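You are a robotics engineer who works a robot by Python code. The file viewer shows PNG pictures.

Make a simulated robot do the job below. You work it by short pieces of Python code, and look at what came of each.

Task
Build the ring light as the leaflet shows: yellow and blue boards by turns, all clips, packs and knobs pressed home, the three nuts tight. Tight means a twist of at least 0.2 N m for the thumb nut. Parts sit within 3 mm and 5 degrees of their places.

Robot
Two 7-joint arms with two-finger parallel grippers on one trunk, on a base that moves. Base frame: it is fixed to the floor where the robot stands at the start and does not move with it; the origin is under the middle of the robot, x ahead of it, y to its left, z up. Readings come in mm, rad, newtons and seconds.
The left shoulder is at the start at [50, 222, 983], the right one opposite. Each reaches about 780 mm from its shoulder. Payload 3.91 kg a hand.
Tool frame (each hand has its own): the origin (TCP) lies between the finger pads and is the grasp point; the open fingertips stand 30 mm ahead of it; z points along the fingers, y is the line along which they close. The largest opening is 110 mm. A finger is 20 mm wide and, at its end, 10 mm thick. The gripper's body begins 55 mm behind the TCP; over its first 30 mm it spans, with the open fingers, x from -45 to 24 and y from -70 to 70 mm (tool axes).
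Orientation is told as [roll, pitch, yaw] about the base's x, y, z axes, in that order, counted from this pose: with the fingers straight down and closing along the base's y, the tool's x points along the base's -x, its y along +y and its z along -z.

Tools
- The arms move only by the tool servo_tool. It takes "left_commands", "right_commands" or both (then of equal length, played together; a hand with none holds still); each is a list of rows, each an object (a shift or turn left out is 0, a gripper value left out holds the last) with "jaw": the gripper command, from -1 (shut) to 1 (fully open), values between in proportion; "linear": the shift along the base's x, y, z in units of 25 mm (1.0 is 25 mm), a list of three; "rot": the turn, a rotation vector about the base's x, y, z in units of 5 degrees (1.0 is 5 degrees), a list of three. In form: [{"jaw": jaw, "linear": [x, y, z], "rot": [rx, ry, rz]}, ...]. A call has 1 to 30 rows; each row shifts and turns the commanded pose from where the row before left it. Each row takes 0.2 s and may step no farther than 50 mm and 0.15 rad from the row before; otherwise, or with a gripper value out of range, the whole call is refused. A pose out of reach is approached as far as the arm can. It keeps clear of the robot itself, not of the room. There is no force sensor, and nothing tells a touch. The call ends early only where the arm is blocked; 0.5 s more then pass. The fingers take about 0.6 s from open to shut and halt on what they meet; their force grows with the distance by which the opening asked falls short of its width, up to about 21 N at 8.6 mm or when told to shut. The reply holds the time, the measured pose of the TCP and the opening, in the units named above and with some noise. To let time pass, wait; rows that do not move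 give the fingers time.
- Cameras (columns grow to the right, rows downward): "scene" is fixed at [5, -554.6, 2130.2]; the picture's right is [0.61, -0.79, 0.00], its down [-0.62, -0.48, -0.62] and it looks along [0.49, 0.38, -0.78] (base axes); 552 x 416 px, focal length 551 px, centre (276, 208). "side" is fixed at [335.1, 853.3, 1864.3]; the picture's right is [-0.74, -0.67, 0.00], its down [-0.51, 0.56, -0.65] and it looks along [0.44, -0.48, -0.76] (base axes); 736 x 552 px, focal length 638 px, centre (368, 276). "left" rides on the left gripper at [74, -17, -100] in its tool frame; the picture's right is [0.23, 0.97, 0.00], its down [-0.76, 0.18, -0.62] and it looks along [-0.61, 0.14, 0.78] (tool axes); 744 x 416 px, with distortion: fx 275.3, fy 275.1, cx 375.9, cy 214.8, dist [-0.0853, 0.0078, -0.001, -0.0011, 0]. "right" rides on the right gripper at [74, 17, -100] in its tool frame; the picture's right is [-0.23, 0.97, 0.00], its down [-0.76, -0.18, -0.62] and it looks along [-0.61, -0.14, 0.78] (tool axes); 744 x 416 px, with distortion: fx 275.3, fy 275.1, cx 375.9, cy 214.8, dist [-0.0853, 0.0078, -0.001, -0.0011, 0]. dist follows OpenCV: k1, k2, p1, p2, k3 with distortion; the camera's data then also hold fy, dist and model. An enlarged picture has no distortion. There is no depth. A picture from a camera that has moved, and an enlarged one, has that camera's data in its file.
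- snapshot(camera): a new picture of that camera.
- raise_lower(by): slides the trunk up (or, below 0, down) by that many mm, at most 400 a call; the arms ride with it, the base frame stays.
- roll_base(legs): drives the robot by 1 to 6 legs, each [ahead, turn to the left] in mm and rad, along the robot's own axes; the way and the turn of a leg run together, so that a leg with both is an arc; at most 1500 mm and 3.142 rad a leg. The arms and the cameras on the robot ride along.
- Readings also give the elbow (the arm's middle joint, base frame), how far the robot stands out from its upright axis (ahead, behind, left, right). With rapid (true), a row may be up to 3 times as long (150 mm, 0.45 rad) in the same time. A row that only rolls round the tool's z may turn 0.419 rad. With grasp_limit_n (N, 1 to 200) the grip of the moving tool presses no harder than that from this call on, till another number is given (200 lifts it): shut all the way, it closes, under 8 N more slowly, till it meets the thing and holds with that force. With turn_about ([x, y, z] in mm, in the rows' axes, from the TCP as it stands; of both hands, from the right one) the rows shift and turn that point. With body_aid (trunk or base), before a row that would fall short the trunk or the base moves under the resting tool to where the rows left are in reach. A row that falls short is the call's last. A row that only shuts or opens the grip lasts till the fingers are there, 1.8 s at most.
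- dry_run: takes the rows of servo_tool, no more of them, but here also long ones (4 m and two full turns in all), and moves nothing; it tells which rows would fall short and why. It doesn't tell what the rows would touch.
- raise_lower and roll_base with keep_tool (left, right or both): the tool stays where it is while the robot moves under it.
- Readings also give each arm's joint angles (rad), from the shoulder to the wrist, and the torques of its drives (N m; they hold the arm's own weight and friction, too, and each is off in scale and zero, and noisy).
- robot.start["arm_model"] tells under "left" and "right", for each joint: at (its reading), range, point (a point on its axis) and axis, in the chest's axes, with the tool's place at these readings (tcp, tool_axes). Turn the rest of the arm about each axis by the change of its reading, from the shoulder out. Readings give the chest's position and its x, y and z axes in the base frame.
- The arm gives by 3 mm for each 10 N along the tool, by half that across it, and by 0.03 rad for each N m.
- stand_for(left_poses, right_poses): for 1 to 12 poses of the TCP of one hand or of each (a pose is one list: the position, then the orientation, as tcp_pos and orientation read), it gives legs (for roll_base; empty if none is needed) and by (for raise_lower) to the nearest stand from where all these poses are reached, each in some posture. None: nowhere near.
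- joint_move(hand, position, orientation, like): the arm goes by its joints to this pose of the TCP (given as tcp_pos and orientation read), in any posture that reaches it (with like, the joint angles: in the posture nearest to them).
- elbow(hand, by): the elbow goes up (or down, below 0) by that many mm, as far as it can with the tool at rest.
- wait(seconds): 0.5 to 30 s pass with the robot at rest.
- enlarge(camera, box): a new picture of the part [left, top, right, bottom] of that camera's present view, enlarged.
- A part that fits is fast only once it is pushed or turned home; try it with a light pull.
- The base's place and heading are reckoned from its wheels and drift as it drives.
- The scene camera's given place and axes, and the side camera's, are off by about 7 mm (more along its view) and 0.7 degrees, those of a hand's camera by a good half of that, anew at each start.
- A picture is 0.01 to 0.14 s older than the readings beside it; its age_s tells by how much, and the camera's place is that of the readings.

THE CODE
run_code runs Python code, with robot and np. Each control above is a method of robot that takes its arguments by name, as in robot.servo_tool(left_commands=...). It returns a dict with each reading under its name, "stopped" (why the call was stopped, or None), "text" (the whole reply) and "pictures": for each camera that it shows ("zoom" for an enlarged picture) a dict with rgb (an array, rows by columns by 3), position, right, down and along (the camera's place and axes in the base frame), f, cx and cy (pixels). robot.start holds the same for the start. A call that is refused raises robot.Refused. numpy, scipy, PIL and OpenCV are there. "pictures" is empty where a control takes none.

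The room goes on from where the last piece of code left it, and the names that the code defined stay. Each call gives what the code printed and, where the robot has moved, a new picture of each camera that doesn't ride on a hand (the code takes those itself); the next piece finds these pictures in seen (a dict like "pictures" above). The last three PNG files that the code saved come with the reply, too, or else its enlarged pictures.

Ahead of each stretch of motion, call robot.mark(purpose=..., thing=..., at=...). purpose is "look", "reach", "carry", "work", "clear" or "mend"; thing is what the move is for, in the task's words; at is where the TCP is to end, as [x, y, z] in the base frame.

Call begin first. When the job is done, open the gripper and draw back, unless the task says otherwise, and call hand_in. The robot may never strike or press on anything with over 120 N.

Request:
begin()

```text
The code runs in /workdir/runs/start0.
time_s: 0.0
left_tcp_pos: [378.9, 138.8, 1094.6]
left_orientation: [0.0, 0.001, 0.001]
left_grip_width: 110.0
left_joint angles: [2.262, 0.555, -1.496, 1.51, -0.963, 2.011, -2.023]
left_joint torques: [10.05, -0.92, 4.17, -2.23, -0.01, 0.01, -0.02]
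left_elbow: [254.5, 360.6, 1154.8]
right_tcp_pos: [423.4, -191.8, 1019.5]
right_orientation: [0.0, -0.002, 0.0]
right_grip_width: 110.2
right_joint angles: [1.977, 0.7, -1.374, 1.59, -1.22, 2.011, -2.142]
right_joint torques: [12.05, -1.39, 5.22, -0.77, 0.12, 0.11, 0.02]
right_elbow: [267.6, -400.5, 1080.1]
trunk travel left (down, up): [-225.0, 257.0]
robot x, y, heading: [-1.7, 1.7, 0.0]
stands out: [471.0, 293.0, 426.0, 467.0]
chest position: [0.5, -0.7, 983.3]
chest axes: [[1.0, 0.0, 0.0], [0.0, 1.0, 0.0], [0.0, 0.0, 1.0]]
at 0 s; pictures: scene, side
```

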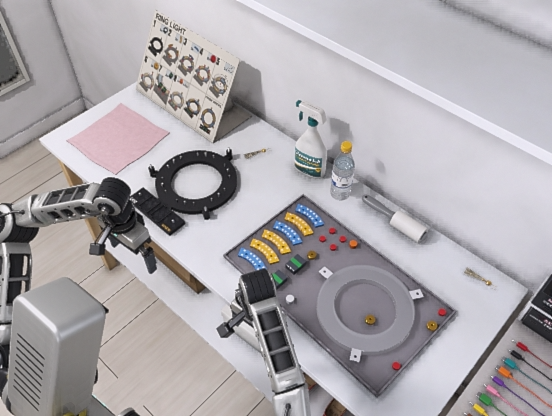

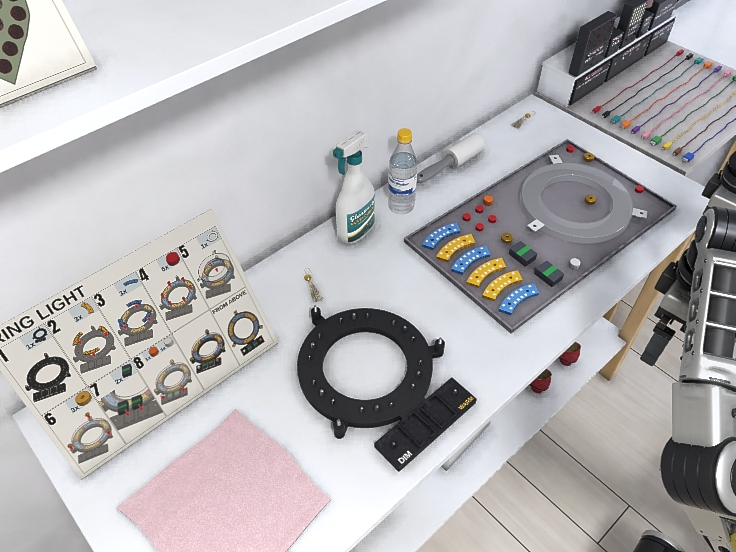

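```python
from PIL import Image
import cv2, json
def sv(p,name):
    Image.fromarray(p['rgb'] if isinstance(p,dict) else p).save(name)
print(robot.start.keys())
for k,v in robot.start['pictures'].items():
    print(k,{a:b for a,b in v.items() if a!='rgb'})
r=robot.enlarge(camera='side',box=[0,200,290,490]); z=r['pictures']['zoom']; print(z['rgb'].shape, {a:b for a,b in z.items() if a!='rgb'}); sv(z,'a.png')
r=robot.enlarge(camera='scene',box=[125,0,250,150]); z=r['pictures']['zoom']; sv(z,'b.png')
print(r['text'])
print(robot.start['arm_model'])
```

```text
dict_keys(['stopped', 'text', 'time_s', 'left_tcp_pos', 'left_orientation', 'left_grip_width', 'left_joint angles', 'left_joint torques', 'left_elbow', 'right_tcp_pos', 'right_orientation', 'right_grip_width', 'right_joint angles', 'right_joint torques', 'right_elbow', 'trunk travel left (down, up)', 'robot x, y, heading', 'stands out', 'chest position', 'chest axes', 'pictures', 'arm_model'])
scene {'position': array([   5. , -554.6, 2130.2]), 'right': array([ 0.6136, -0.7896,  0.    ]), 'down': array([-0.6177, -0.4801, -0.6229]), 'along': array([ 0.4918,  0.3822, -0.7823]), 'f': 550.6, 'cx': 276.0, 'cy': 208.0, 'age_s': 0.055}
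right {'position': array([ 350.4, -175.1, 1120.7]), 'right': array([ 2.278e-01,  9.737e-01, -1.000e-04]), 'down': array([ 0.7621, -0.1782,  0.6224]), 'along': array([ 0.6061, -0.1419, -0.7826]), 'f': 275.3, 'cx': 375.9, 'cy': 214.8, 'fy': 275.1, 'dist': array([-0.0853,  0.0078, -0.001 , -0.0011,  0.    ]), 'model': 'radial', 'age_s': 0.018}
left {'position': array([ 306.5,  122. , 1193.6]), 'right': array([-0.228 ,  0.9737, -0.0013]), 'down': array([0.761 , 0.1791, 0.6235]), 'along': array([ 0.6073,  0.1411, -0.7818]), 'f': 275.3, 'cx': 375.9, 'cy': 214.8, 'fy': 275.1, 'dist': array([-0.0853,  0.0078, -0.001 , -0.0011,  0.    ]), 'model': 'radial', 'age_s': 0.045}
side {'position': array([ 335.1,  853.3, 1864.3]), 'right': array([-0.7384, -0.6744,  0.    ]), 'down': array([-0.5127,  0.5613, -0.6497]), 'along': array([ 0.4381, -0.4797, -0.7602]), 'f': 637.7, 'cx': 368.0, 'cy': 276.0, 'age_s': 0.051}
(552, 736, 3) {'position': array([ 335.1,  853.3, 1864.3]), 'right': array([-0.7384, -0.6744,  0.    ]), 'down': array([-0.5127,  0.5613, -0.6497]), 'along': array([ 0.4381, -0.4797, -0.7602]), 'f': 1213.9, 'cx': 700.5, 'cy': 144.7, 'age_s': 0.051}
2.77 times; it has an f, cx and cy of its own
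{'left': {'at': [2.26264, 0.55536, -1.49627, 1.50936, -0.96342, 2.00992, -2.02353], 'range': [[-1.15192, 2.96706], [-0.40143, 2.56563], [-2.56563, 2.56563], [0.03491, 2.51327], [-2.86234, 2.86234], [-2.00713, 2.00713], [-3.00197, 3.00197]], 'point': [[50.0, 157.8, 0.0], [50.0, 222.2, 0.0], [108.4, 269.3, 48.4], [251.9, 362.2, 169.2], [301.1, 298.8, 218.7], [378.8, 139.5, 302.0], [378.8, 139.5, 247.0]], 'axis': [[0.0, -1.0, 0.0], [-0.6379, 0.0, 0.7701], [-0.6543, -0.5273, -0.542], [0.6664, -0.0633, -0.7429], [-0.3969, 0.8133, -0.4254], [0.8986, 0.4388, 0.0005], [-0.0005, 0.0, 1.0]], 'slides': [False, False, False, False, False, False, False], 'tcp': [378.9, 139.5, 112.0], 'tool_axes': [[-1.0, -0.0015, -0.0005], [-0.0015, 1.0, 0.0], [0.0005, 0.0, -1.0]]}, 'right': {'at': [1.97816, 0.7004, -1.37288, 1.58965, -1.21999, 2.00992, -2.14134], 'range': [[-1.15192, 2.96706], [-0.40143, 2.56563], [-2.56563, 2.56563], [0.03491, 2.51327], [-2.86234, 2.86234], [-2.00713, 2.00713], [-3.00197, 3.00197]], 'point': [[50.0, -157.8, 0.0], [50.0, -222.2, 0.0], [112.7, -279.8, 27.0], [269.0, -399.1, 98.8], [328.3, -341.5, 144.2], [424.0, -192.3, 227.4], [424.0, -192.3, 172.4]], 'axis': [[0.0, -1.0, 0.0], [0.3962, 0.0, -0.9182], [0.702, -0.6446, 0.3029], [-0.5049, -0.1503, 0.85], [0.4891, 0.7616, 0.4252], [-0.8415, 0.5403, 0.0001], [-0.0001, 0.0, -1.0]], 'slides': [False, False, False, False, False, False, False], 'tcp': [424.0, -192.3, 37.4], 'tool_axes': [[-1.0, 0.0003, 0.0001], [0.0003, 1.0, 0.0], [-0.0001, 0.0, -1.0]]}}
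at 0 s; pictures: a.png, b.png
```

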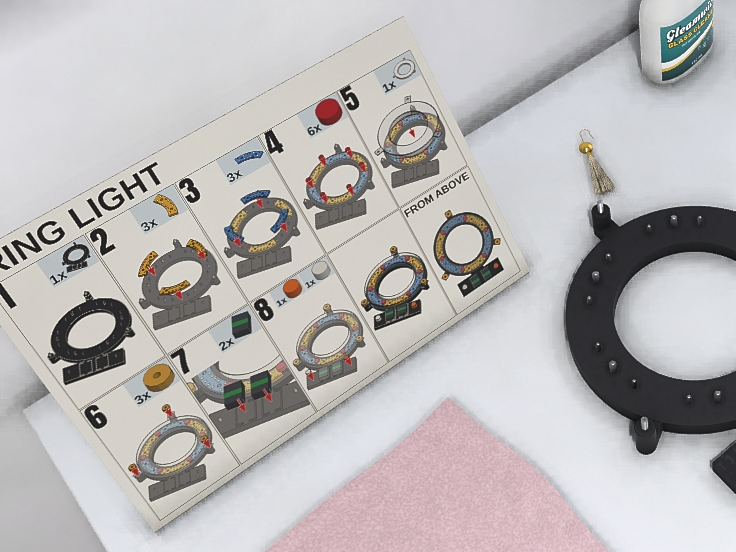

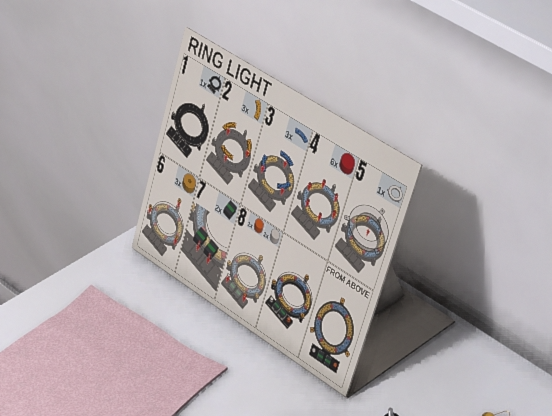

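```python
def zoom(cam,box,name=None):
    z=robot.enlarge(camera=cam,box=[float(b) for b in box])['pictures']['zoom']
    if name: sv(z,name)
    return z
z=zoom('side',[50,270,170,370],'a.png')
z=zoom('side',[150,225,270,330],'b.png')
z=zoom('side',[165,290,285,390],'c.png')
```

```text
at 0 s; pictures: a.png, b.png, c.png
```

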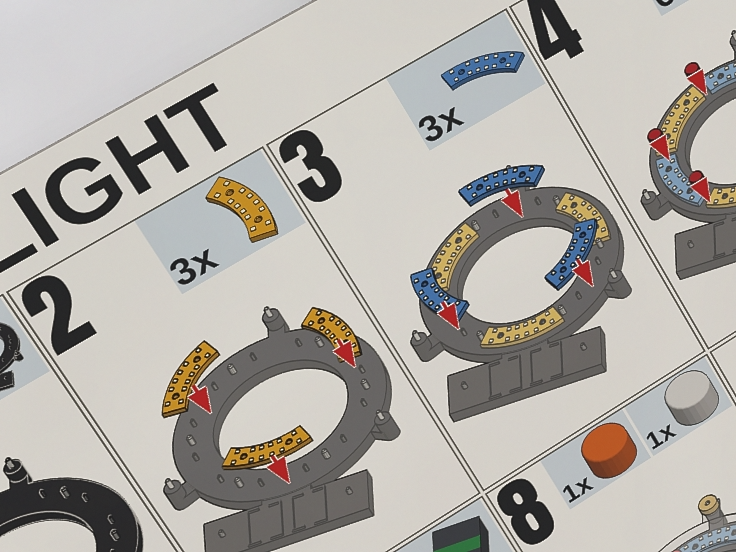

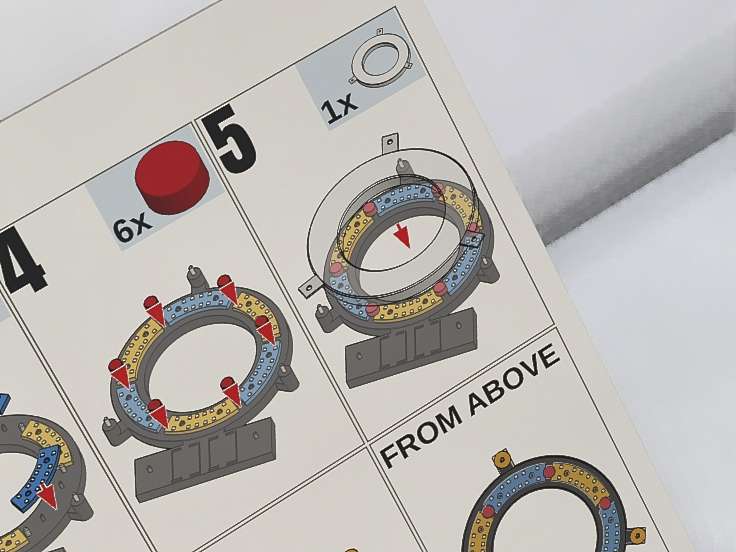

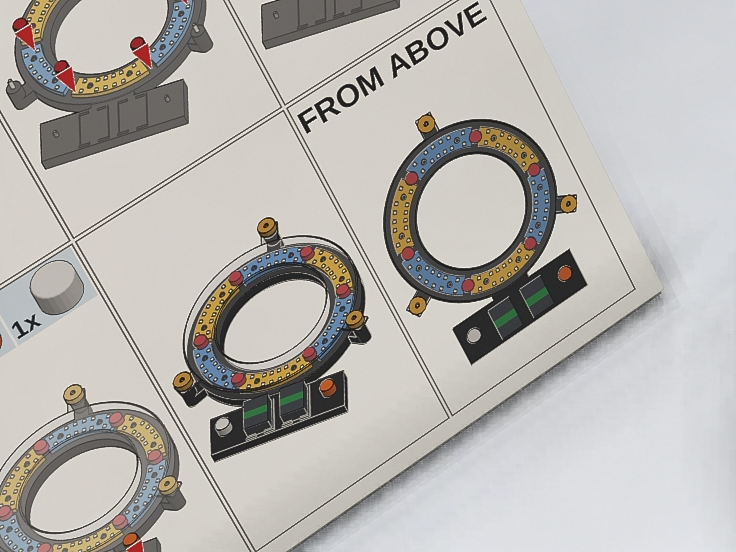

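```python
z=zoom('side',[55,370,175,470],'a.png')
z=zoom('side',[120,330,240,420],'b.png')
z=zoom('side',[275,290,495,480],'c.png')
```

```text
at 0 s; pictures: a.png, b.png, c.png
```

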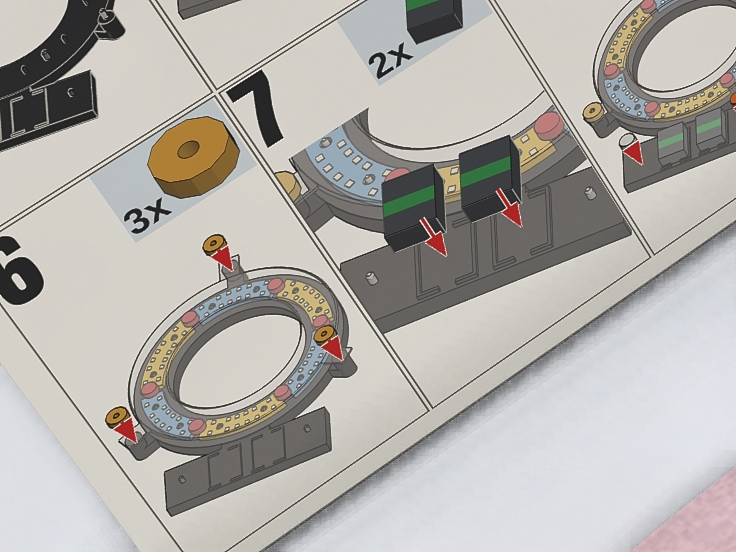

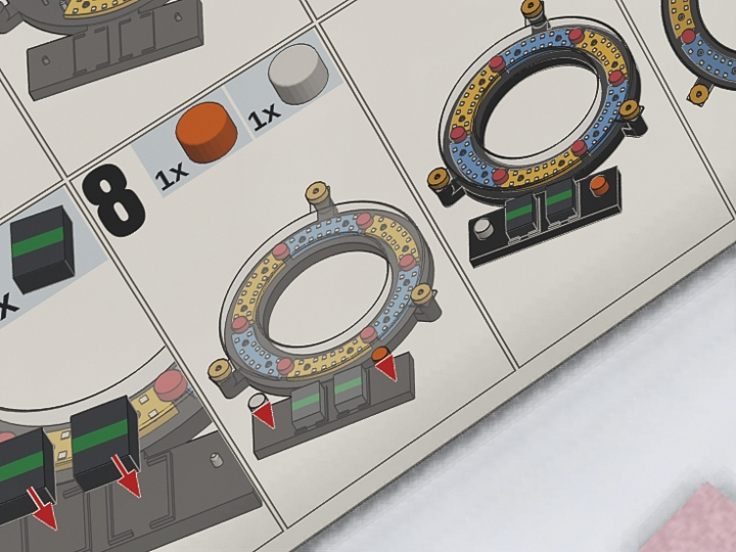

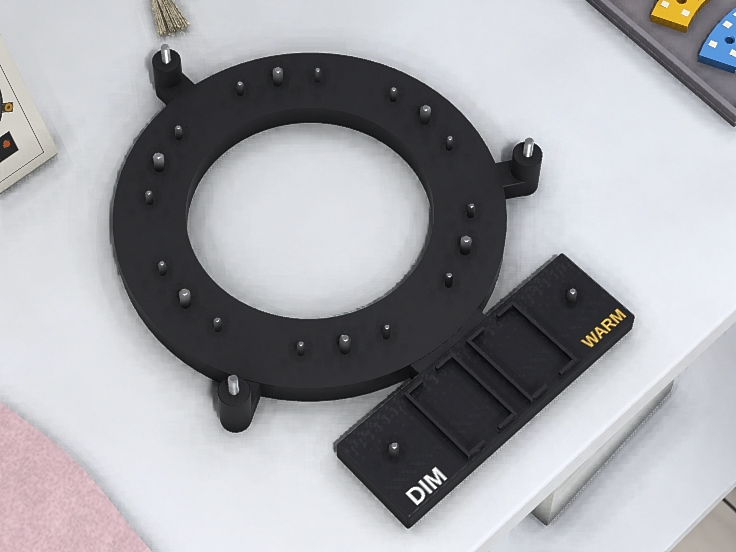

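```python
z=zoom('side',[400,130,690,340],'a.png')
z=zoom('side',[410,200,590,330],'b.png')
z=zoom('scene',[215,185,465,400],'c.png')
```

```text
at 0 s; pictures: a.png, b.png, c.png
```

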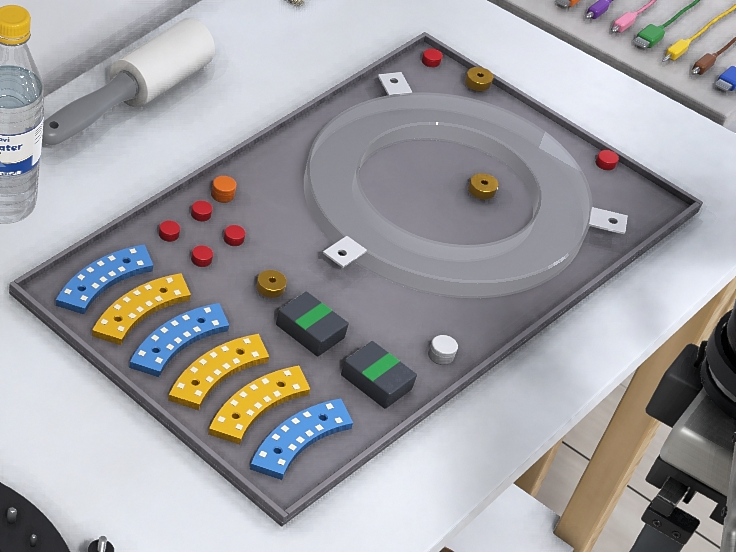

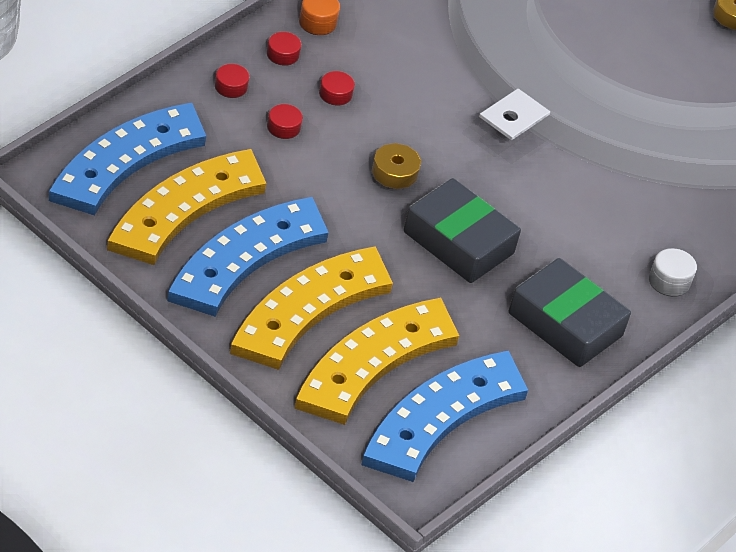

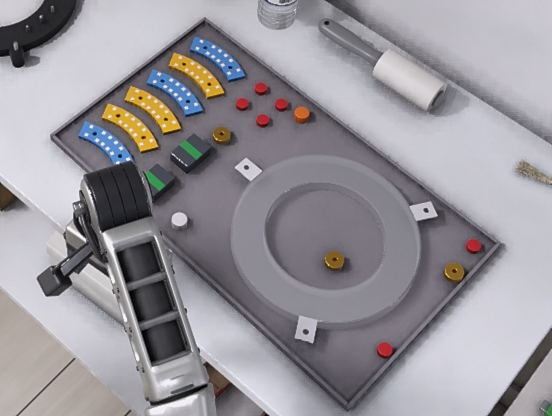

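```python
L0=robot.snapshot(camera='left')['pictures']['left']; sv(L0,'a.png')
R0=robot.snapshot(camera='right')['pictures']['right']; sv(R0,'b.png')
z=zoom('scene',[125,135,275,245],'c.png')
```

```text
at 0 s; pictures: a.png, b.png, c.png
```

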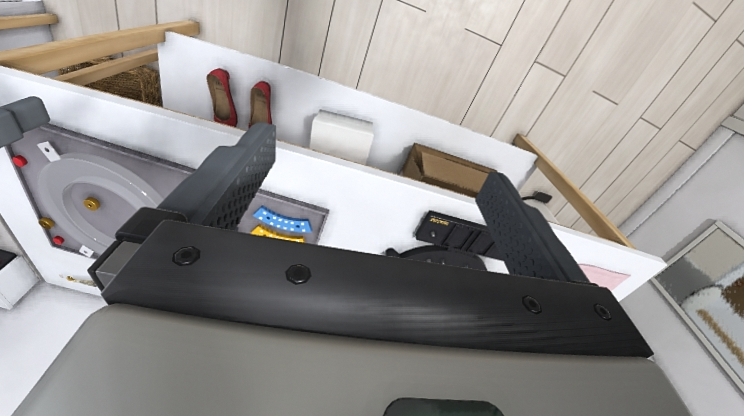

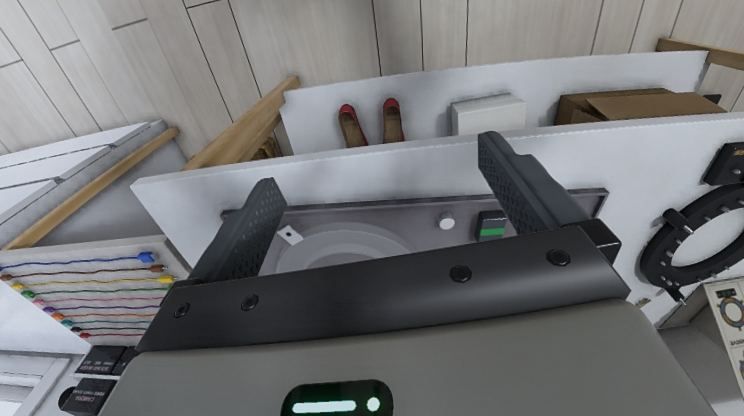

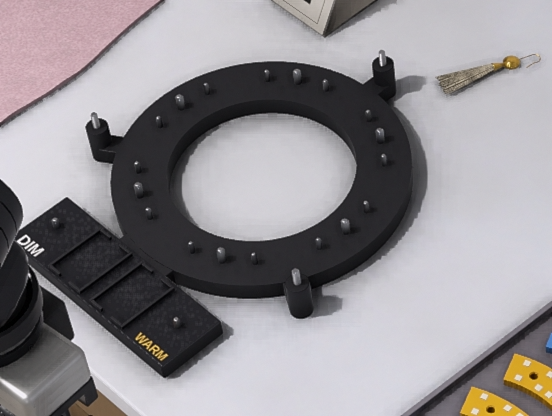

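```python
Z={}
Z['s_r1']=zoom('side',[285,295,405,385],'a.png')
Z['s_r2']=zoom('side',[345,300,465,390],'b.png')
Z['s_r3']=zoom('side',[365,372,485,475],'c.png')
```

```text
at 0 s; pictures: a.png, b.png, c.png
```

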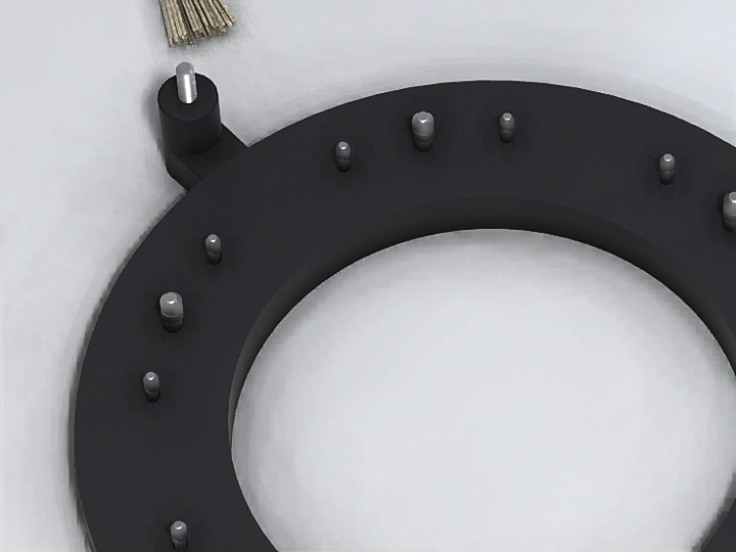

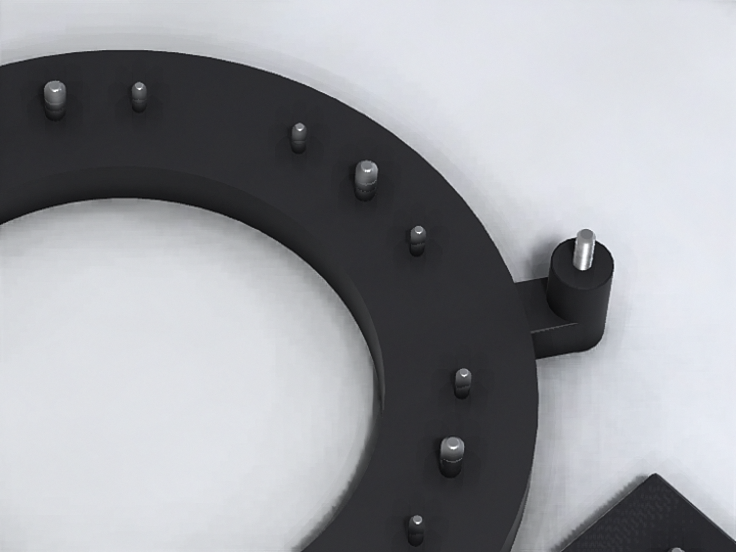

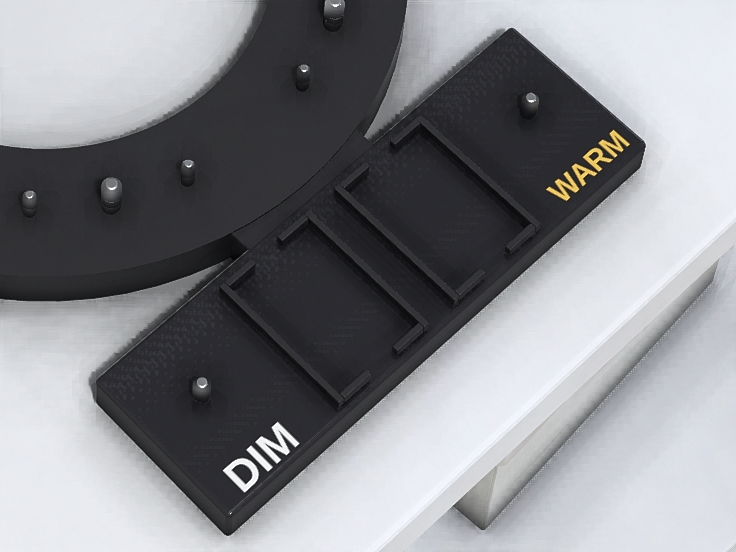

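```python
from scipy.spatial.transform import Rotation as Rot
from scipy.optimize import least_squares
np.set_printoptions(precision=2,suppress=True,linewidth=160)
def ray(p,uv):
    u,v=uv
    if 'dist' in p and p['dist'] is not None:
        K=np.array([[p['f'],0,p['cx']],[0,p['fy'],p['cy']],[0,0,1.]])
        x,y=cv2.undistortPointsIter(np.array([[[u,v]]],float),K,np.array(p['dist']),None,None,(3,100,1e-10))[0,0]
    else:
        x=(u-p['cx'])/p['f']; y=(v-p['cy'])/p['f']
    d=x*p['right']+y*p['down']+p['along']
    return np.array(p['position']),d/np.linalg.norm(d)
def proj(p,X):
    X=np.atleast_2d(X)-p['position']
    z=X@p['along']; x=X@p['right']/z; y=X@p['down']/z
    if 'dist' in p and p['dist'] is not None:
        k1,k2,p1,p2,k3=p['dist']; r2=x*x+y*y; k=1+k1*r2+k2*r2*r2+k3*r2**3
        x,y=x*k+2*p1*x*y+p2*(r2+2*x*x), y*k+p1*(r2+2*y*y)+2*p2*x*y
        return np.c_[p['f']*x+p['cx'],p['fy']*y+p['cy']]
    return np.c_[p['f']*x+p['cx'],p['f']*y+p['cy']]
def tri(obs):
    A=np.zeros((3,3));b=np.zeros(3)
    rs=[ray(p,uv) for p,uv in obs]
    for o,d in rs:
        M=np.eye(3)-np.outer(d,d);A+=M;b+=M@o
    X=np.linalg.solve(A,b)
    return X,[np.linalg.norm(np.cross(X-o,d)) for o,d in rs]
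def onz(p,uv,z):
    o,d=ray(p,uv); return o+d*(z-o[2])/d[2]
Z['side_ring']=zoom('side',[275,290,495,480]); Z['scene_ring']=zoom('scene',[125,135,275,245])
Z['side_tray']=zoom('side',[400,130,690,340]); Z['scene_tray']=zoom('scene',[215,185,465,400])
for k in ['side_ring','scene_ring','side_tray','scene_tray']: print(k,Z[k]['f'],Z[k]['cx'],Z[k]['cy'])
pr={'sF':((165,46),(382,52)),'sW':((528,141),(296,271)),'sD':((234,377),(95,114)),
'b1':((278,70),(380,130)),'b2':((426,108),(346,221)),'b3':((466,238),(221,249)),'b4':((345,337),(138,184)),'b5':((185,291),(180,96)),'b6':((158,155),(297,70)),
'kD':((394,444),(55,218)),'kW':((573,290),(177,318))}
for k,(a,b) in pr.items(): print(k,*tri([(Z['side_ring'],a),(Z['scene_ring'],b)]))
pt={'c1':((169,228),(243,102)),'c2':((202,208),(261,87)),'c3':((234,233),(282,103)),'c4':((202,253),(263,119)),'c5':((432,55),(474,244)),'c6':((608,157),(385,348)),
'or':((224,184),(302,112)),'wh':((444,344),(179,218)),'n1':((272,279),(222,132)),'n2':((484,182),(335,258)),'n3':((480,75),(455,269)),
't1':((342,253),(247,167)),'t2':((394,81),(426,210)),'t3':((613,221),(306,331)),'trayA':((10,287),(206,18)),'trayB':((425,33),(503,244)),'trayC':((702,205),(347,408)),'trayD':((283,520),(51,137))}
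for k,(a,b) in pt.items(): print(k,*tri([(Z['side_tray'],a),(Z['scene_tray'],b)]))
```

```text
side_ring 1852.7 318.6 -40.7
scene_ring 2026.3 555.7 274.2
side_tray 1618.5 -81.2 380.1
scene_tray 1065.4 152.2 44.5
sF [928.4  348.93 852.15] [np.float64(13.086478489781156), np.float64(13.086478489781427)]
sW [697.35 240.69 849.37] [np.float64(11.996709988484016), np.float64(11.99670998848372)]
sD [720.24 495.81 849.41] [np.float64(12.762579807832594), np.float64(12.762579807832548)]
b1 [868.12 300.82 832.71] [np.float64(12.37175156430345), np.float64(12.371751564303276)]
b2 [772.4  255.41 831.53] [np.float64(11.950451794666785), np.float64(11.950451794666684)]
b3 [686.22 316.73 831.27] [np.float64(12.181888460805455), np.float64(12.181888460805833)]
b4 [695.73 422.85 830.66] [np.float64(12.76160727498705), np.float64(12.761607274986956)]
b5 [791.66 467.4  831.67] [np.float64(12.96660304543843), np.float64(12.966603045438404)]
b6 [877.86 406.95 833.15] [np.float64(12.85095849273375), np.float64(12.850958492734051)]
kD [628.09 454.22 825.37] [np.float64(12.560810962529345), np.float64(12.560810962529251)]
kW [613.76 297.55 826.04] [np.float64(11.596642440595897), np.float64(11.596642440595858)]
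c1 [860.81 -85.91 816.44] [np.float64(28.376412802104035), np.float64(28.3764128021039)]
c2 [ 857.25 -105.67  849.98] [np.float64(9.98855003357517), np.float64(9.988550033575272)]
c3 [ 851.45 -138.08  819.11] [np.float64(7.443084476489839), np.float64(7.443084476490039)]
c4 [ 854.61 -118.97  782.9 ] [np.float64(11.654812375906369), np.float64(11.654812375906328)]
c5 [ 833.97 -476.7   820.18] [np.float64(9.149009817987679), np.float64(9.149009817987624)]
c6 [ 628.82 -455.86  819.9 ] [np.float64(8.734004981338556), np.float64(8.73400498133849)]
or [ 874.54 -171.    823.51] [np.float64(10.549733099070947), np.float64(10.549733099071144)]
wh [ 617.65 -134.4   823.17] [np.float64(10.300753748626331), np.float64(10.300753748626347)]
n1 [770.73 -97.95 824.26] [np.float64(10.137831204265714), np.float64(10.137831204265618)]
n2 [ 696.57 -338.32  824.6 ] [np.float64(9.250608736755854), np.float64(9.250608736755922)]
n3 [ 779.79 -474.32  826.18] [np.float64(8.357842732720462), np.float64(8.357842732720538)]
t1 [ 740.8  -163.08  829.06] [np.float64(10.0775444556755), np.float64(10.077544455675474)]
t2 [ 834.14 -400.17  831.69] [np.float64(9.750162708115461), np.float64(9.750162708115223)]
t3 [ 581.26 -364.93  830.7 ] [np.float64(8.750387158576093), np.float64(8.750387158575764)]
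trayA [943.83  56.86 810.74] [np.float64(10.52853981220001), np.float64(10.528539812199858)]
trayB [ 860.21 -507.96  816.86] [np.float64(8.868323715989494), np.float64(8.86832371598926)]
trayC [ 533.41 -457.82  816.69] [np.float64(8.633009926556761), np.float64(8.633009926556827)]
trayD [618.14 103.03 807.45] [np.float64(11.364508076690436), np.float64(11.364508076690333)]
at 0 s; pictures: 020_zoom.png, 021_zoom.png, 022_zoom.png
```

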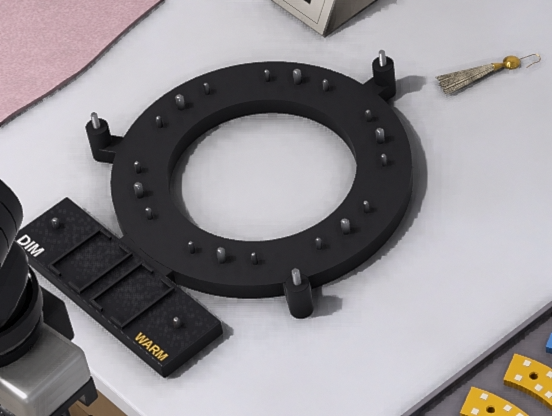

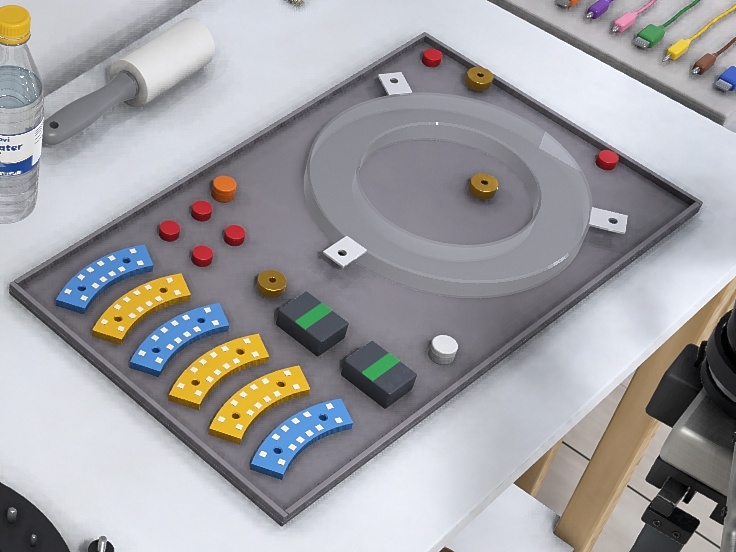

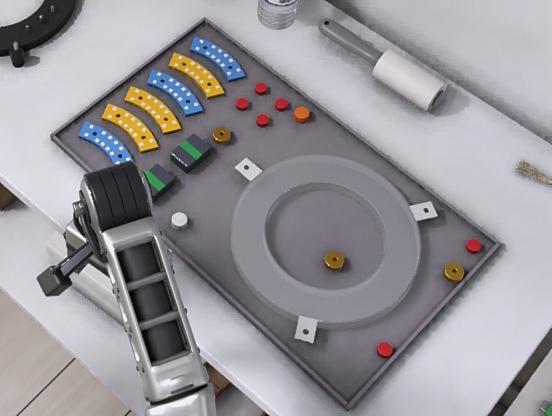

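```python
import time
Z['side_rob']=zoom('side',[500,280,736,552],'a.png')
Z['scene_rob']=zoom('scene',[0,170,330,416],'b.png')
Z['side_all']=robot.snapshot(camera='side')['pictures']['side']
Z['scene_all']=robot.snapshot(camera='scene')['pictures']['scene']
z=zoom('right',[100,50,744,300],'c.png')
```

```text
at 0 s; pictures: a.png, b.png, c.png
```

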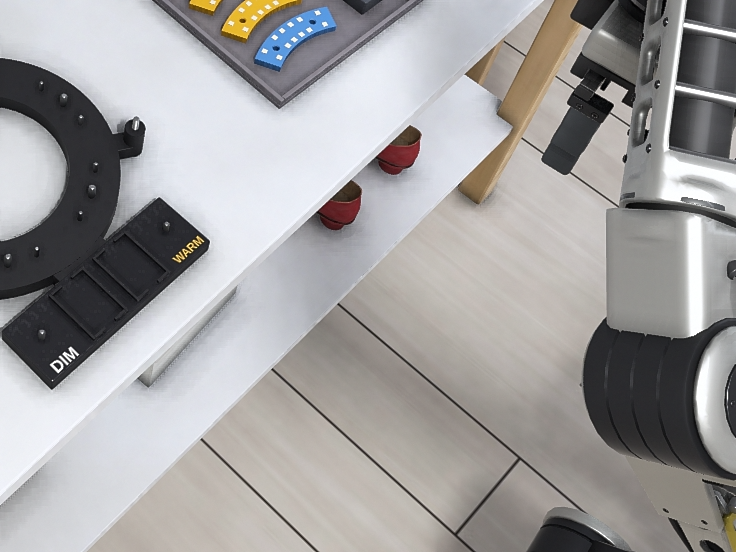

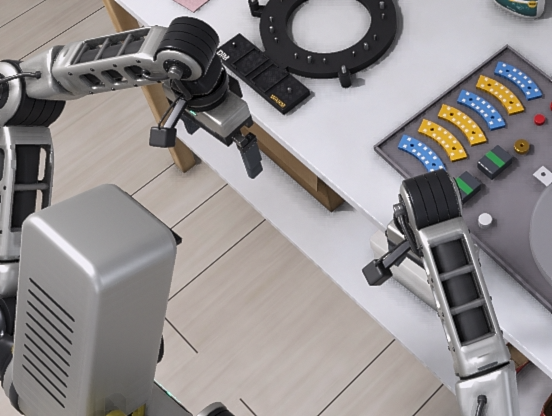

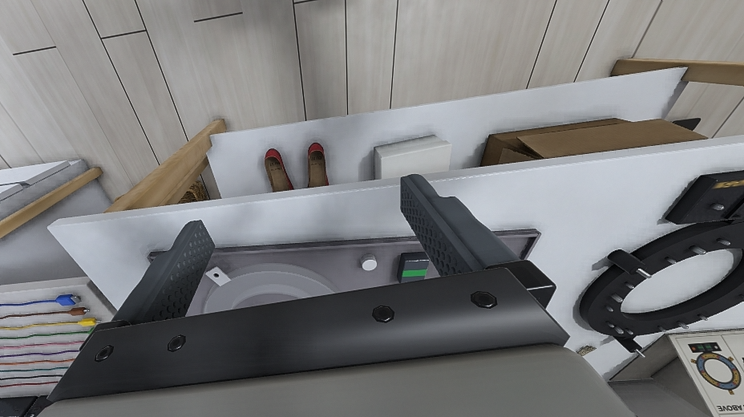

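```python
print('wheel',onz(Z['side_rob'],(580,515),100),onz(Z['side_rob'],(580,515),200), onz(Z['scene_rob'],(212,405),200))
Z['R0a']=zoom('right',[620,120,744,320],'a.png')
Z['R0b']=zoom('right',[410,170,630,270],'b.png')
Z['L0a']=zoom('left',[0,120,150,290],'c.png')
```

```text
wheel [ 151.9  -113.88  100.  ] [162.28 -59.06 200.  ] [195.1  249.19 200.  ]
at 0 s; pictures: a.png, b.png, c.png
```

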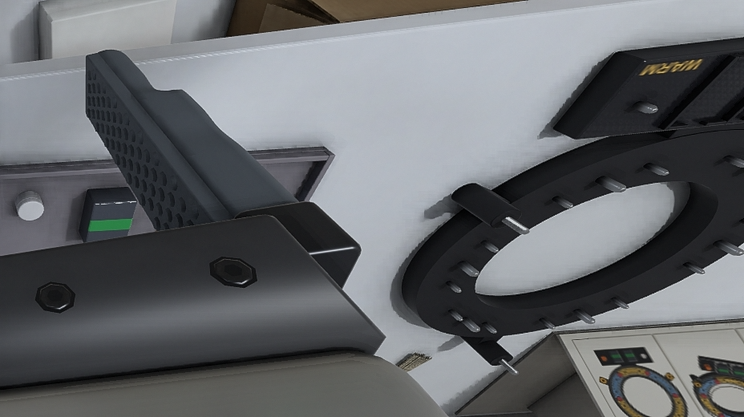

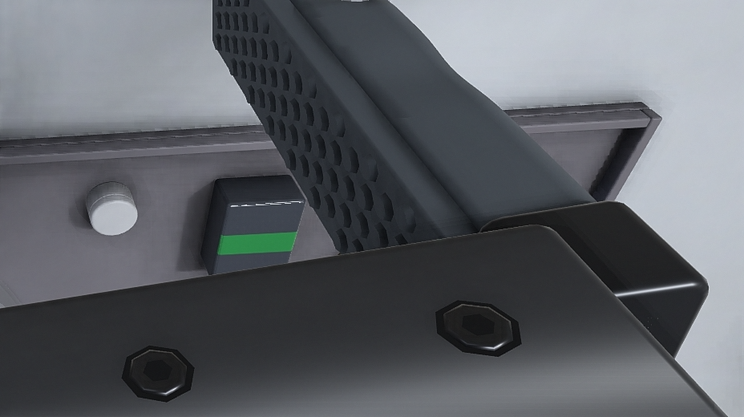

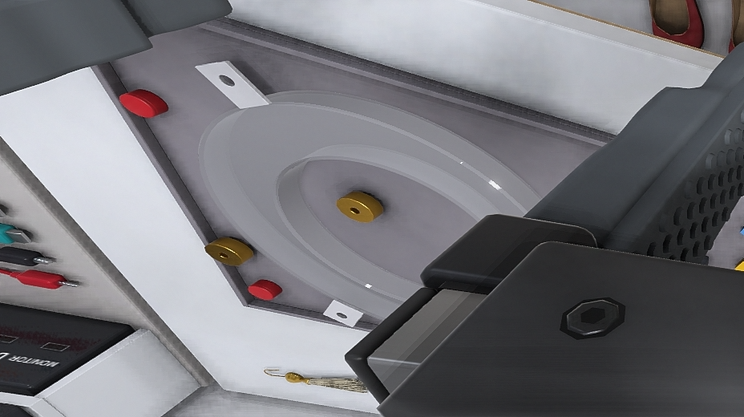

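```python
Z['L0b']=zoom('left',[225,185,349,255],'a.png')
Z['L0c']=zoom('left',[380,195,504,275],'b.png')
Z['R0c']=zoom('right',[210,170,334,250],'c.png')
```

```text
at 0 s; pictures: a.png, b.png, c.png
```

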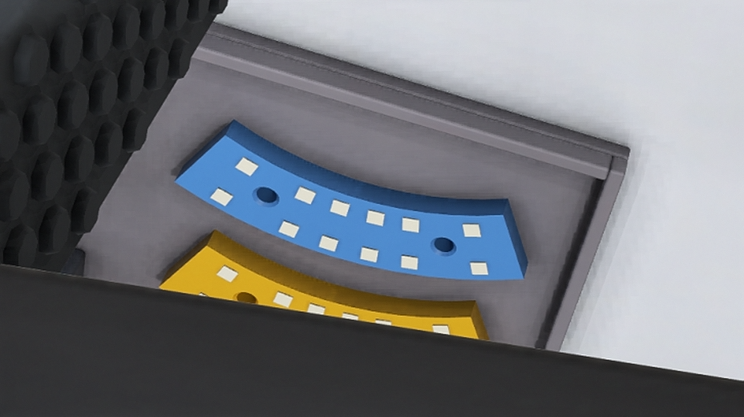

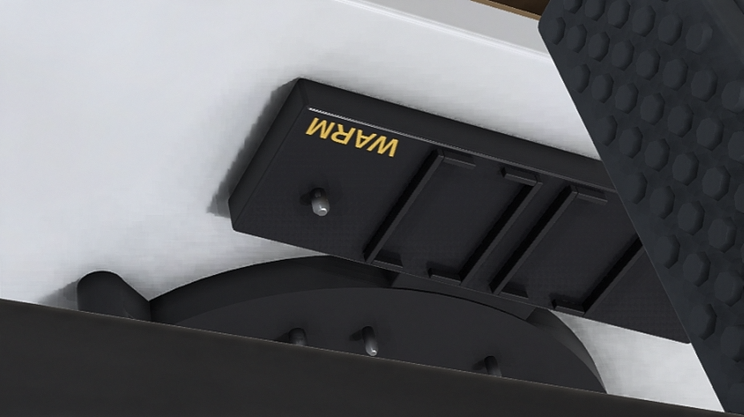

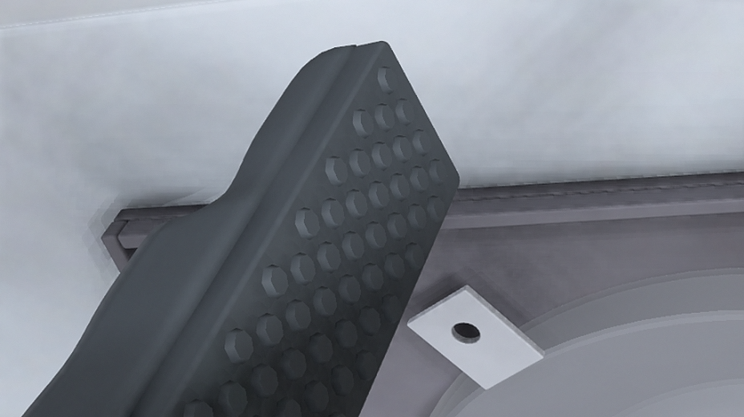

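```python
Z['side_b']=zoom('side',[410,200,590,330])
Z['scene_b']=zoom('scene',[225,195,345,290],'a.png')
CAMOF=lambda k: 'side' if k.startswith('s_') or k.startswith('side') else 'scene' if k.startswith('scene') else 'left' if k[0]=='L' else 'right'
for k in Z: Z[k]['cam']=CAMOF(k); Z[k]['stand']=0
OBS=[]
def ob(pic,sig=1.5,**kw):
    for k,v in kw.items(): OBS.append((pic,k,np.array(v,float),sig))
for k,(a,b) in pr.items(): ob('side_ring',**{k:a}); ob('scene_ring',**{k:b})
pt.update({'c1':((169,228),(261,87)),'c2':((202,208),(282,103)),'c3':((234,233),(263,119)),'c4':((202,253),(243,102))})
for k,(a,b) in pt.items(): ob('side_tray',**{k:a}); ob('scene_tray',**{k:b})
ob('R0a',2,sW=(527,231),sF=(516,373),kW=(655,109),b3=(623,189),b2=(476,273),b1=(478,330),b6=(592,321),b5=(740,253))
ob('R0b',2,wh=(113,216),trayD=(661,118))
ob('L0a',2,c6=(135,106),t3=(226,81),n2=(355,211),n3=(221,257),c5=(261,293),t2=(341,315))
ob('L0b',2,B6r=(266,195),B6l=(443,244),trayD=(628,158))
ob('L0c',2,kW=(323,210),b3=(373,352))
ob('R0c',2,t3=(465,331),trayC=(103,236))
ob('side_b',B6l=(406,434),B6r=(480,381),B5l=(338,378),B5r=(412,327),B4l=(273,324),B4r=(346,275),B3l=(210,272),B3r=(283,224),B2l=(149,222),B2r=(221,176),B1l=(91,173),B1r=(163,128))
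```

```text
at 0 s; pictures: a.png
```

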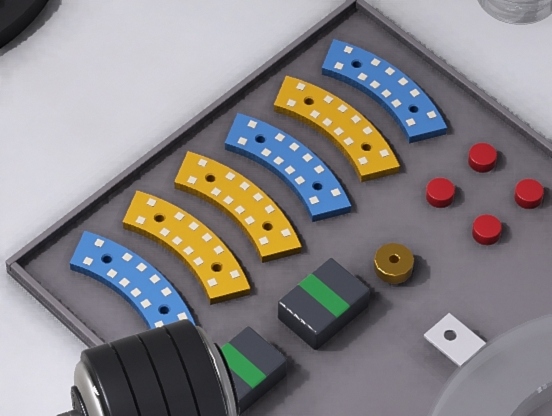

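```python
ob('scene_b',B6l=(106,259),B6r=(164,310),B5l=(159,218),B5r=(216,267),B4l=(209,178),B4r=(267,226),B3l=(260,139),B3r=(317,186),B2l=(308,101),B2r=(366,147),B1l=(356,64),B1r=(413,109),
   c1=(482,154),c2=(529,191),c3=(486,227),c4=(440,190),n1=(394,259),t1=(449,335))
ob('side_b',c1=(232,76),c2=(284,44),c3=(337,84),c4=(285,117),n1=(398,159),t1=(510,116),wh=(674,264))
CAL={c:np.zeros(6) for c in ['scene','side','left','right']}
def corr(p,cal=None):
    c=(cal or CAL)[p['cam']]
    R=np.c_[p['right'],p['down'],p['along']]
    U,_,Vt=np.linalg.svd(R); R=U@Vt
    q=dict(p); q['position']=np.array(p['position'])+R@c[:3]
    R2=R@Rot.from_rotvec(c[3:]).as_matrix()
    q['right'],q['down'],q['along']=R2.T
    return q
GROUPS=[['b1','b2','b3','b4','b5','b6'],['sF','sW','sD'],['kD','kW'],['c1','c2','c3','c4','c5','c6'],['n1','n2','n3'],['t1','t2','t3'],['or','wh'],['trayA','trayB','trayC','trayD'],[f'B{i}{s}' for i in range(1,7) for s in 'lr']]
LM={}
def ba0():
    names=sorted({o[1] for o in OBS}); cams=list(CAL)
    x0=np.concatenate([CAL[c] for c in cams]+[LM.get(n,tri([(Z[o[0]],o[2]) for o in OBS if o[1]==n])[0]) for n in names])
    def un(x): return {c:x[6*i:6*i+6] for i,c in enumerate(cams)},{n:x[24+3*i:27+3*i] for i,n in enumerate(names)}
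    def f(x):
        cal,lm=un(x); r=[]; P={k:corr(Z[k],cal) for k in {o[0] for o in OBS}}
        for k,n,uv,s in OBS: r+=list((proj(P[k],lm[n])[0]-uv)/s)
        for c in cams:
            s=1 if c in('scene','side') else .55
            r+=list(cal[c][:3]/(s*np.array([5,5,8])))+list(cal[c][3:]/(s*0.009))
        for g in GROUPS:
            zz=np.array([lm[n][2] for n in g]); r+=list((zz-zz.mean())/0.2)
        return np.array(r)
    s=least_squares(f,x0,loss='soft_l1',x_scale='jac'); cal,lm=un(s.x)
    CAL.update(cal);LM.update(lm)
    r=f(s.x)[:2*len(OBS)].reshape(-1,2)
    print('rms',np.sqrt((r**2).mean()),[(o[0],o[1],np.round(e,1)) for o,e in zip(OBS,r) if np.linalg.norm(e)>2])
    cov=np.linalg.inv(s.jac.T@s.jac); print('sd b1',np.sqrt(np.diag(cov))[24+3*names.index('b1'):][:3])
ba0()
for c in CAL: print(c,CAL[c][:3],np.degrees(CAL[c][3:]))
for n in LM: print(n,LM[n])
```

```text
rms 2.1529656505596617 [('R0b', 'trayD', array([-0.4, -3.3])), ('L0c', 'b3', array([-32.3,   2.5]))]
sd b1 [4.59 3.44 4.27]
scene [-0.04 -1.39 -2.09] [0.41 0.32 0.39]
side [ 2.18  3.14 -2.58] [-0.26 -0.14  0.08]
left [-1.5   1.52  3.42] [-0.23  0.03  0.31]
right [ 0.34 -1.11 -1.75] [ 0.08  0.11 -0.16]
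B1l [898.75  21.66 812.13]
B1r [890.46 -32.88 812.13]
B2l [852.1   29.13 812.12]
B2r [844.04 -25.51 812.11]
B3l [805.53  35.81 812.12]
B3r [797.14 -18.8  812.13]
B4l [758.56  43.1  812.13]
B4r [750.35 -11.56 812.12]
B5l [712.08  49.82 812.12]
B5r [703.55  -4.78 812.13]
B6l [665.38  56.55 812.14]
B6r [657.05   2.08 812.14]
b1 [876.4  304.26 830.67]
b2 [779.2  259.4  830.66]
b3 [692.22 322.07 830.65]
b4 [702.92 427.58 830.67]
b5 [799.96 471.74 830.68]
b6 [887.02 410.5  830.67]
c1 [886.98 -92.55 812.11]
c2 [ 880.52 -134.64  812.09]
c3 [ 838.58 -127.94  812.09]
c4 [845.06 -86.5  812.09]
c5 [ 839.73 -477.48  812.1 ]
c6 [ 633.21 -454.84  812.11]
kD [634.78 459.42 826.54]
kW [620.07 302.25 826.53]
n1 [776.38 -96.21 818.5 ]
n2 [ 701.45 -335.96  818.49]
n3 [ 784.9  -474.87  818.5 ]
or [ 881.7  -170.06  817.53]
sD [727.78 500.45 849.5 ]
sF [937.94 351.92 849.5 ]
sW [703.51 245.16 849.48]
t1 [ 746.19 -160.21  824.49]
t2 [ 840.12 -400.36  824.48]
t3 [ 585.01 -361.03  824.47]
trayA [950.1   60.17 808.89]
trayB [ 866.22 -508.7   808.9 ]
trayC [ 538.63 -456.41  808.92]
trayD [622.63 109.21 808.89]
wh [ 622.89 -131.63  817.53]
at 0 s; pictures: none, as the robot has not moved
```

```python
OBS=[o for o in OBS if not(o[0]=='L0c' and o[1]=='b3')]
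ba0()
def zp(cam,box,key,name=None):
    z=zoom(cam,box,name); z['cam']=cam; z['stand']=STAND; Z[key]=z; return z
STAND=0
zp('right',[100,50,744,300],'R0d')
C=lambda k: corr(Z[k])
print('foot',onz(C('side_rob'),(479,203),0),onz(C('R0d'),(222,120),0),onz(C('R0d'),(617,60),0))
print('shelf',tri([(C('side_rob'),(511,127)),(C('R0d'),(207,153))]))
for uv in [(47,226),(300,186),(740,138)]: print('edge',onz(C('R0d'),uv,800))
for uv in [(0,495),(250,265),(520,10)]: print('edge side',onz(C('side_rob'),uv,800))
for z in (150,200,250):
    print(z,[onz(C('side_rob'),uv,z) for uv in [(85,550),(340,302),(511,127)]],[onz(C('R0d'),uv,z) for uv in [(215,134),(686,68)]])
zp('side',[610,470,736,552],'side_wh','a.png')
zp('scene',[60,340,190,416],'scene_wh','b.png')
zp('left',[250,0,744,200],'L0d','c.png')
```

```text
rms 0.43015666704851846 [('R0b', 'trayD', array([-0.3, -3.6])), ('L0b', 'trayD', array([-0.2,  2.6]))]
sd b1 [4.45 3.45 4.1 ]
foot [ 490.97 -513.93    0.  ] [ 495.92 -518.99    0.  ] [626.2  868.67   0.  ]
shelf (array([ 529.23, -541.52,  192.82]), [np.float64(25.742737422520342), np.float64(25.742737422520364)])
edge [ 462.38 -571.24  800.  ]
edge [ 484.97 -206.66  800.  ]
edge [541.95 297.7  800.  ]
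edge side [574.65 580.44 800.  ]
edge side [544.72 272.89 800.  ]
edge side [ 506.82 -169.15  800.  ]
150 [array([597.31, 391.23, 150.  ]), array([ 544.99, -120.81,  150.  ]), array([ 509.26, -563.82,  150.  ])] [array([ 511.45, -513.96,  150.  ]), array([657.66, 940.41, 150.  ])]
200 [array([589.55, 404.75, 200.  ]), array([538.75, -92.35, 200.  ]), array([ 504.06, -522.44,  200.  ])] [array([ 503.08, -496.47,  200.  ]), array([641.76, 883.02, 200.  ])]
250 [array([581.78, 418.27, 250.  ]), array([532.51, -63.89, 250.  ]), array([ 498.87, -481.06,  250.  ])] [array([ 494.71, -478.99,  250.  ]), array([625.86, 825.63, 250.  ])]
at 0 s; pictures: a.png, b.png, c.png
```

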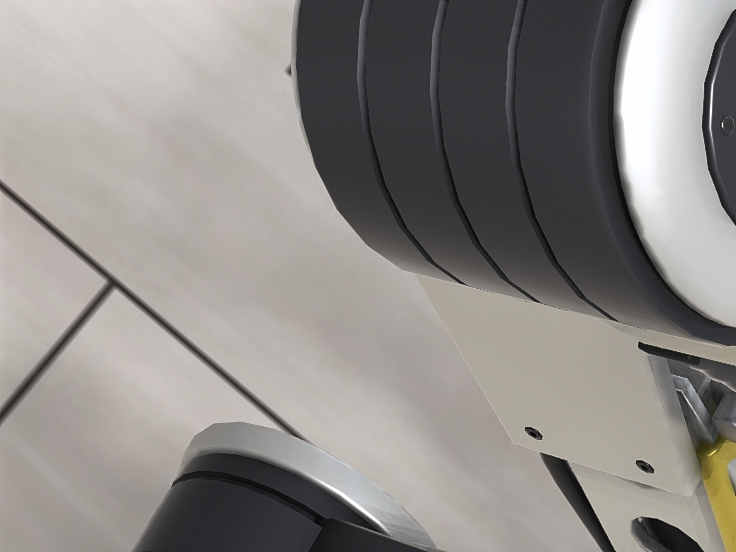

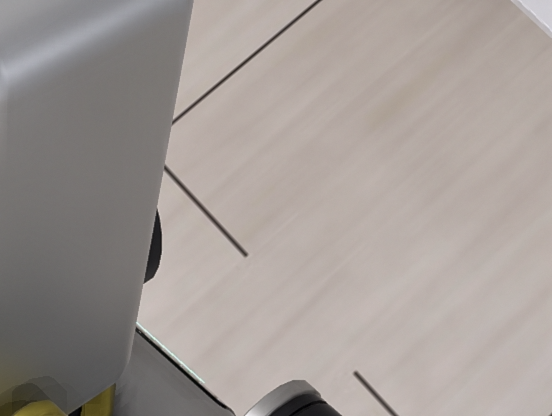

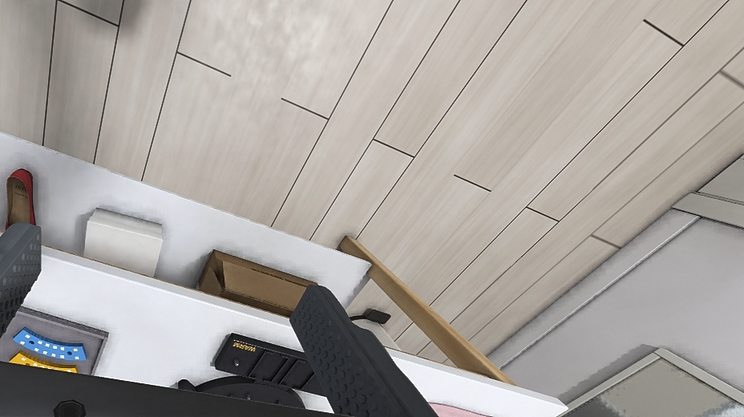

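```python
def sf(L=None,R=None):
    kw={}
    if L: kw['left_poses']=[[float(v) for v in p] for p in L]
    if R: kw['right_poses']=[[float(v) for v in p] for p in R]
    try:
        r=robot.stand_for(**kw); print(r['text']); return r
    except robot.Refused as e: print('refused',e)
pi=np.pi
P=lambda n,dz=25,yaw=pi: list(LM[n]+[0,0,dz])+[0,0,yaw]
r=sf([P('sF')]); print({k:v for k,v in r.items() if k!='text'})
sf([P('sF'),P('sD'),P('kW'),P('B1r')])
sf([P('sF'),P('sD'),P('kW'),P('B1r'),P('c2'),P('or')])
sf([P('sF'),P('sD'),P('kW'),P('B1r'),P('c2'),P('or')],[P('c5'),P('c6'),P('n3')])
sf([P('c5')])
sf(None,[P('c5')])
sf(None,[P('sF')])
sf([list(np.array([1100,350,850]))+[0,0,pi]])
```

```text
legs: [[0.0, 0.785], [318.2, 0.0], [0.0, -1.833]]
by: 100.0
{'stopped': None, 'legs': [[0.0, 0.785], [318.2, 0.0], [0.0, -1.833]], 'by': 100.0, 'pictures': {}}
legs: [[0.0, 0.321], [237.2, 0.0], [0.0, -1.368]]
by: 0.0
legs: [[0.0, 0.321], [237.2, 0.0], [0.0, -1.368]]
by: 0.0
legs: None
by: None
legs: [[0.0, -1.222], [877.9, 0.0], [0.0, 0.96]]
by: 0.0
legs: [[0.0, -0.588], [270.4, 0.0], [0.0, 1.112]]
by: 0.0
legs: [[0.0, 1.03], [437.3, 0.0], [0.0, 0.017]]
by: 100.0
legs: None
by: None
at 0 s; pictures: scene, side
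```

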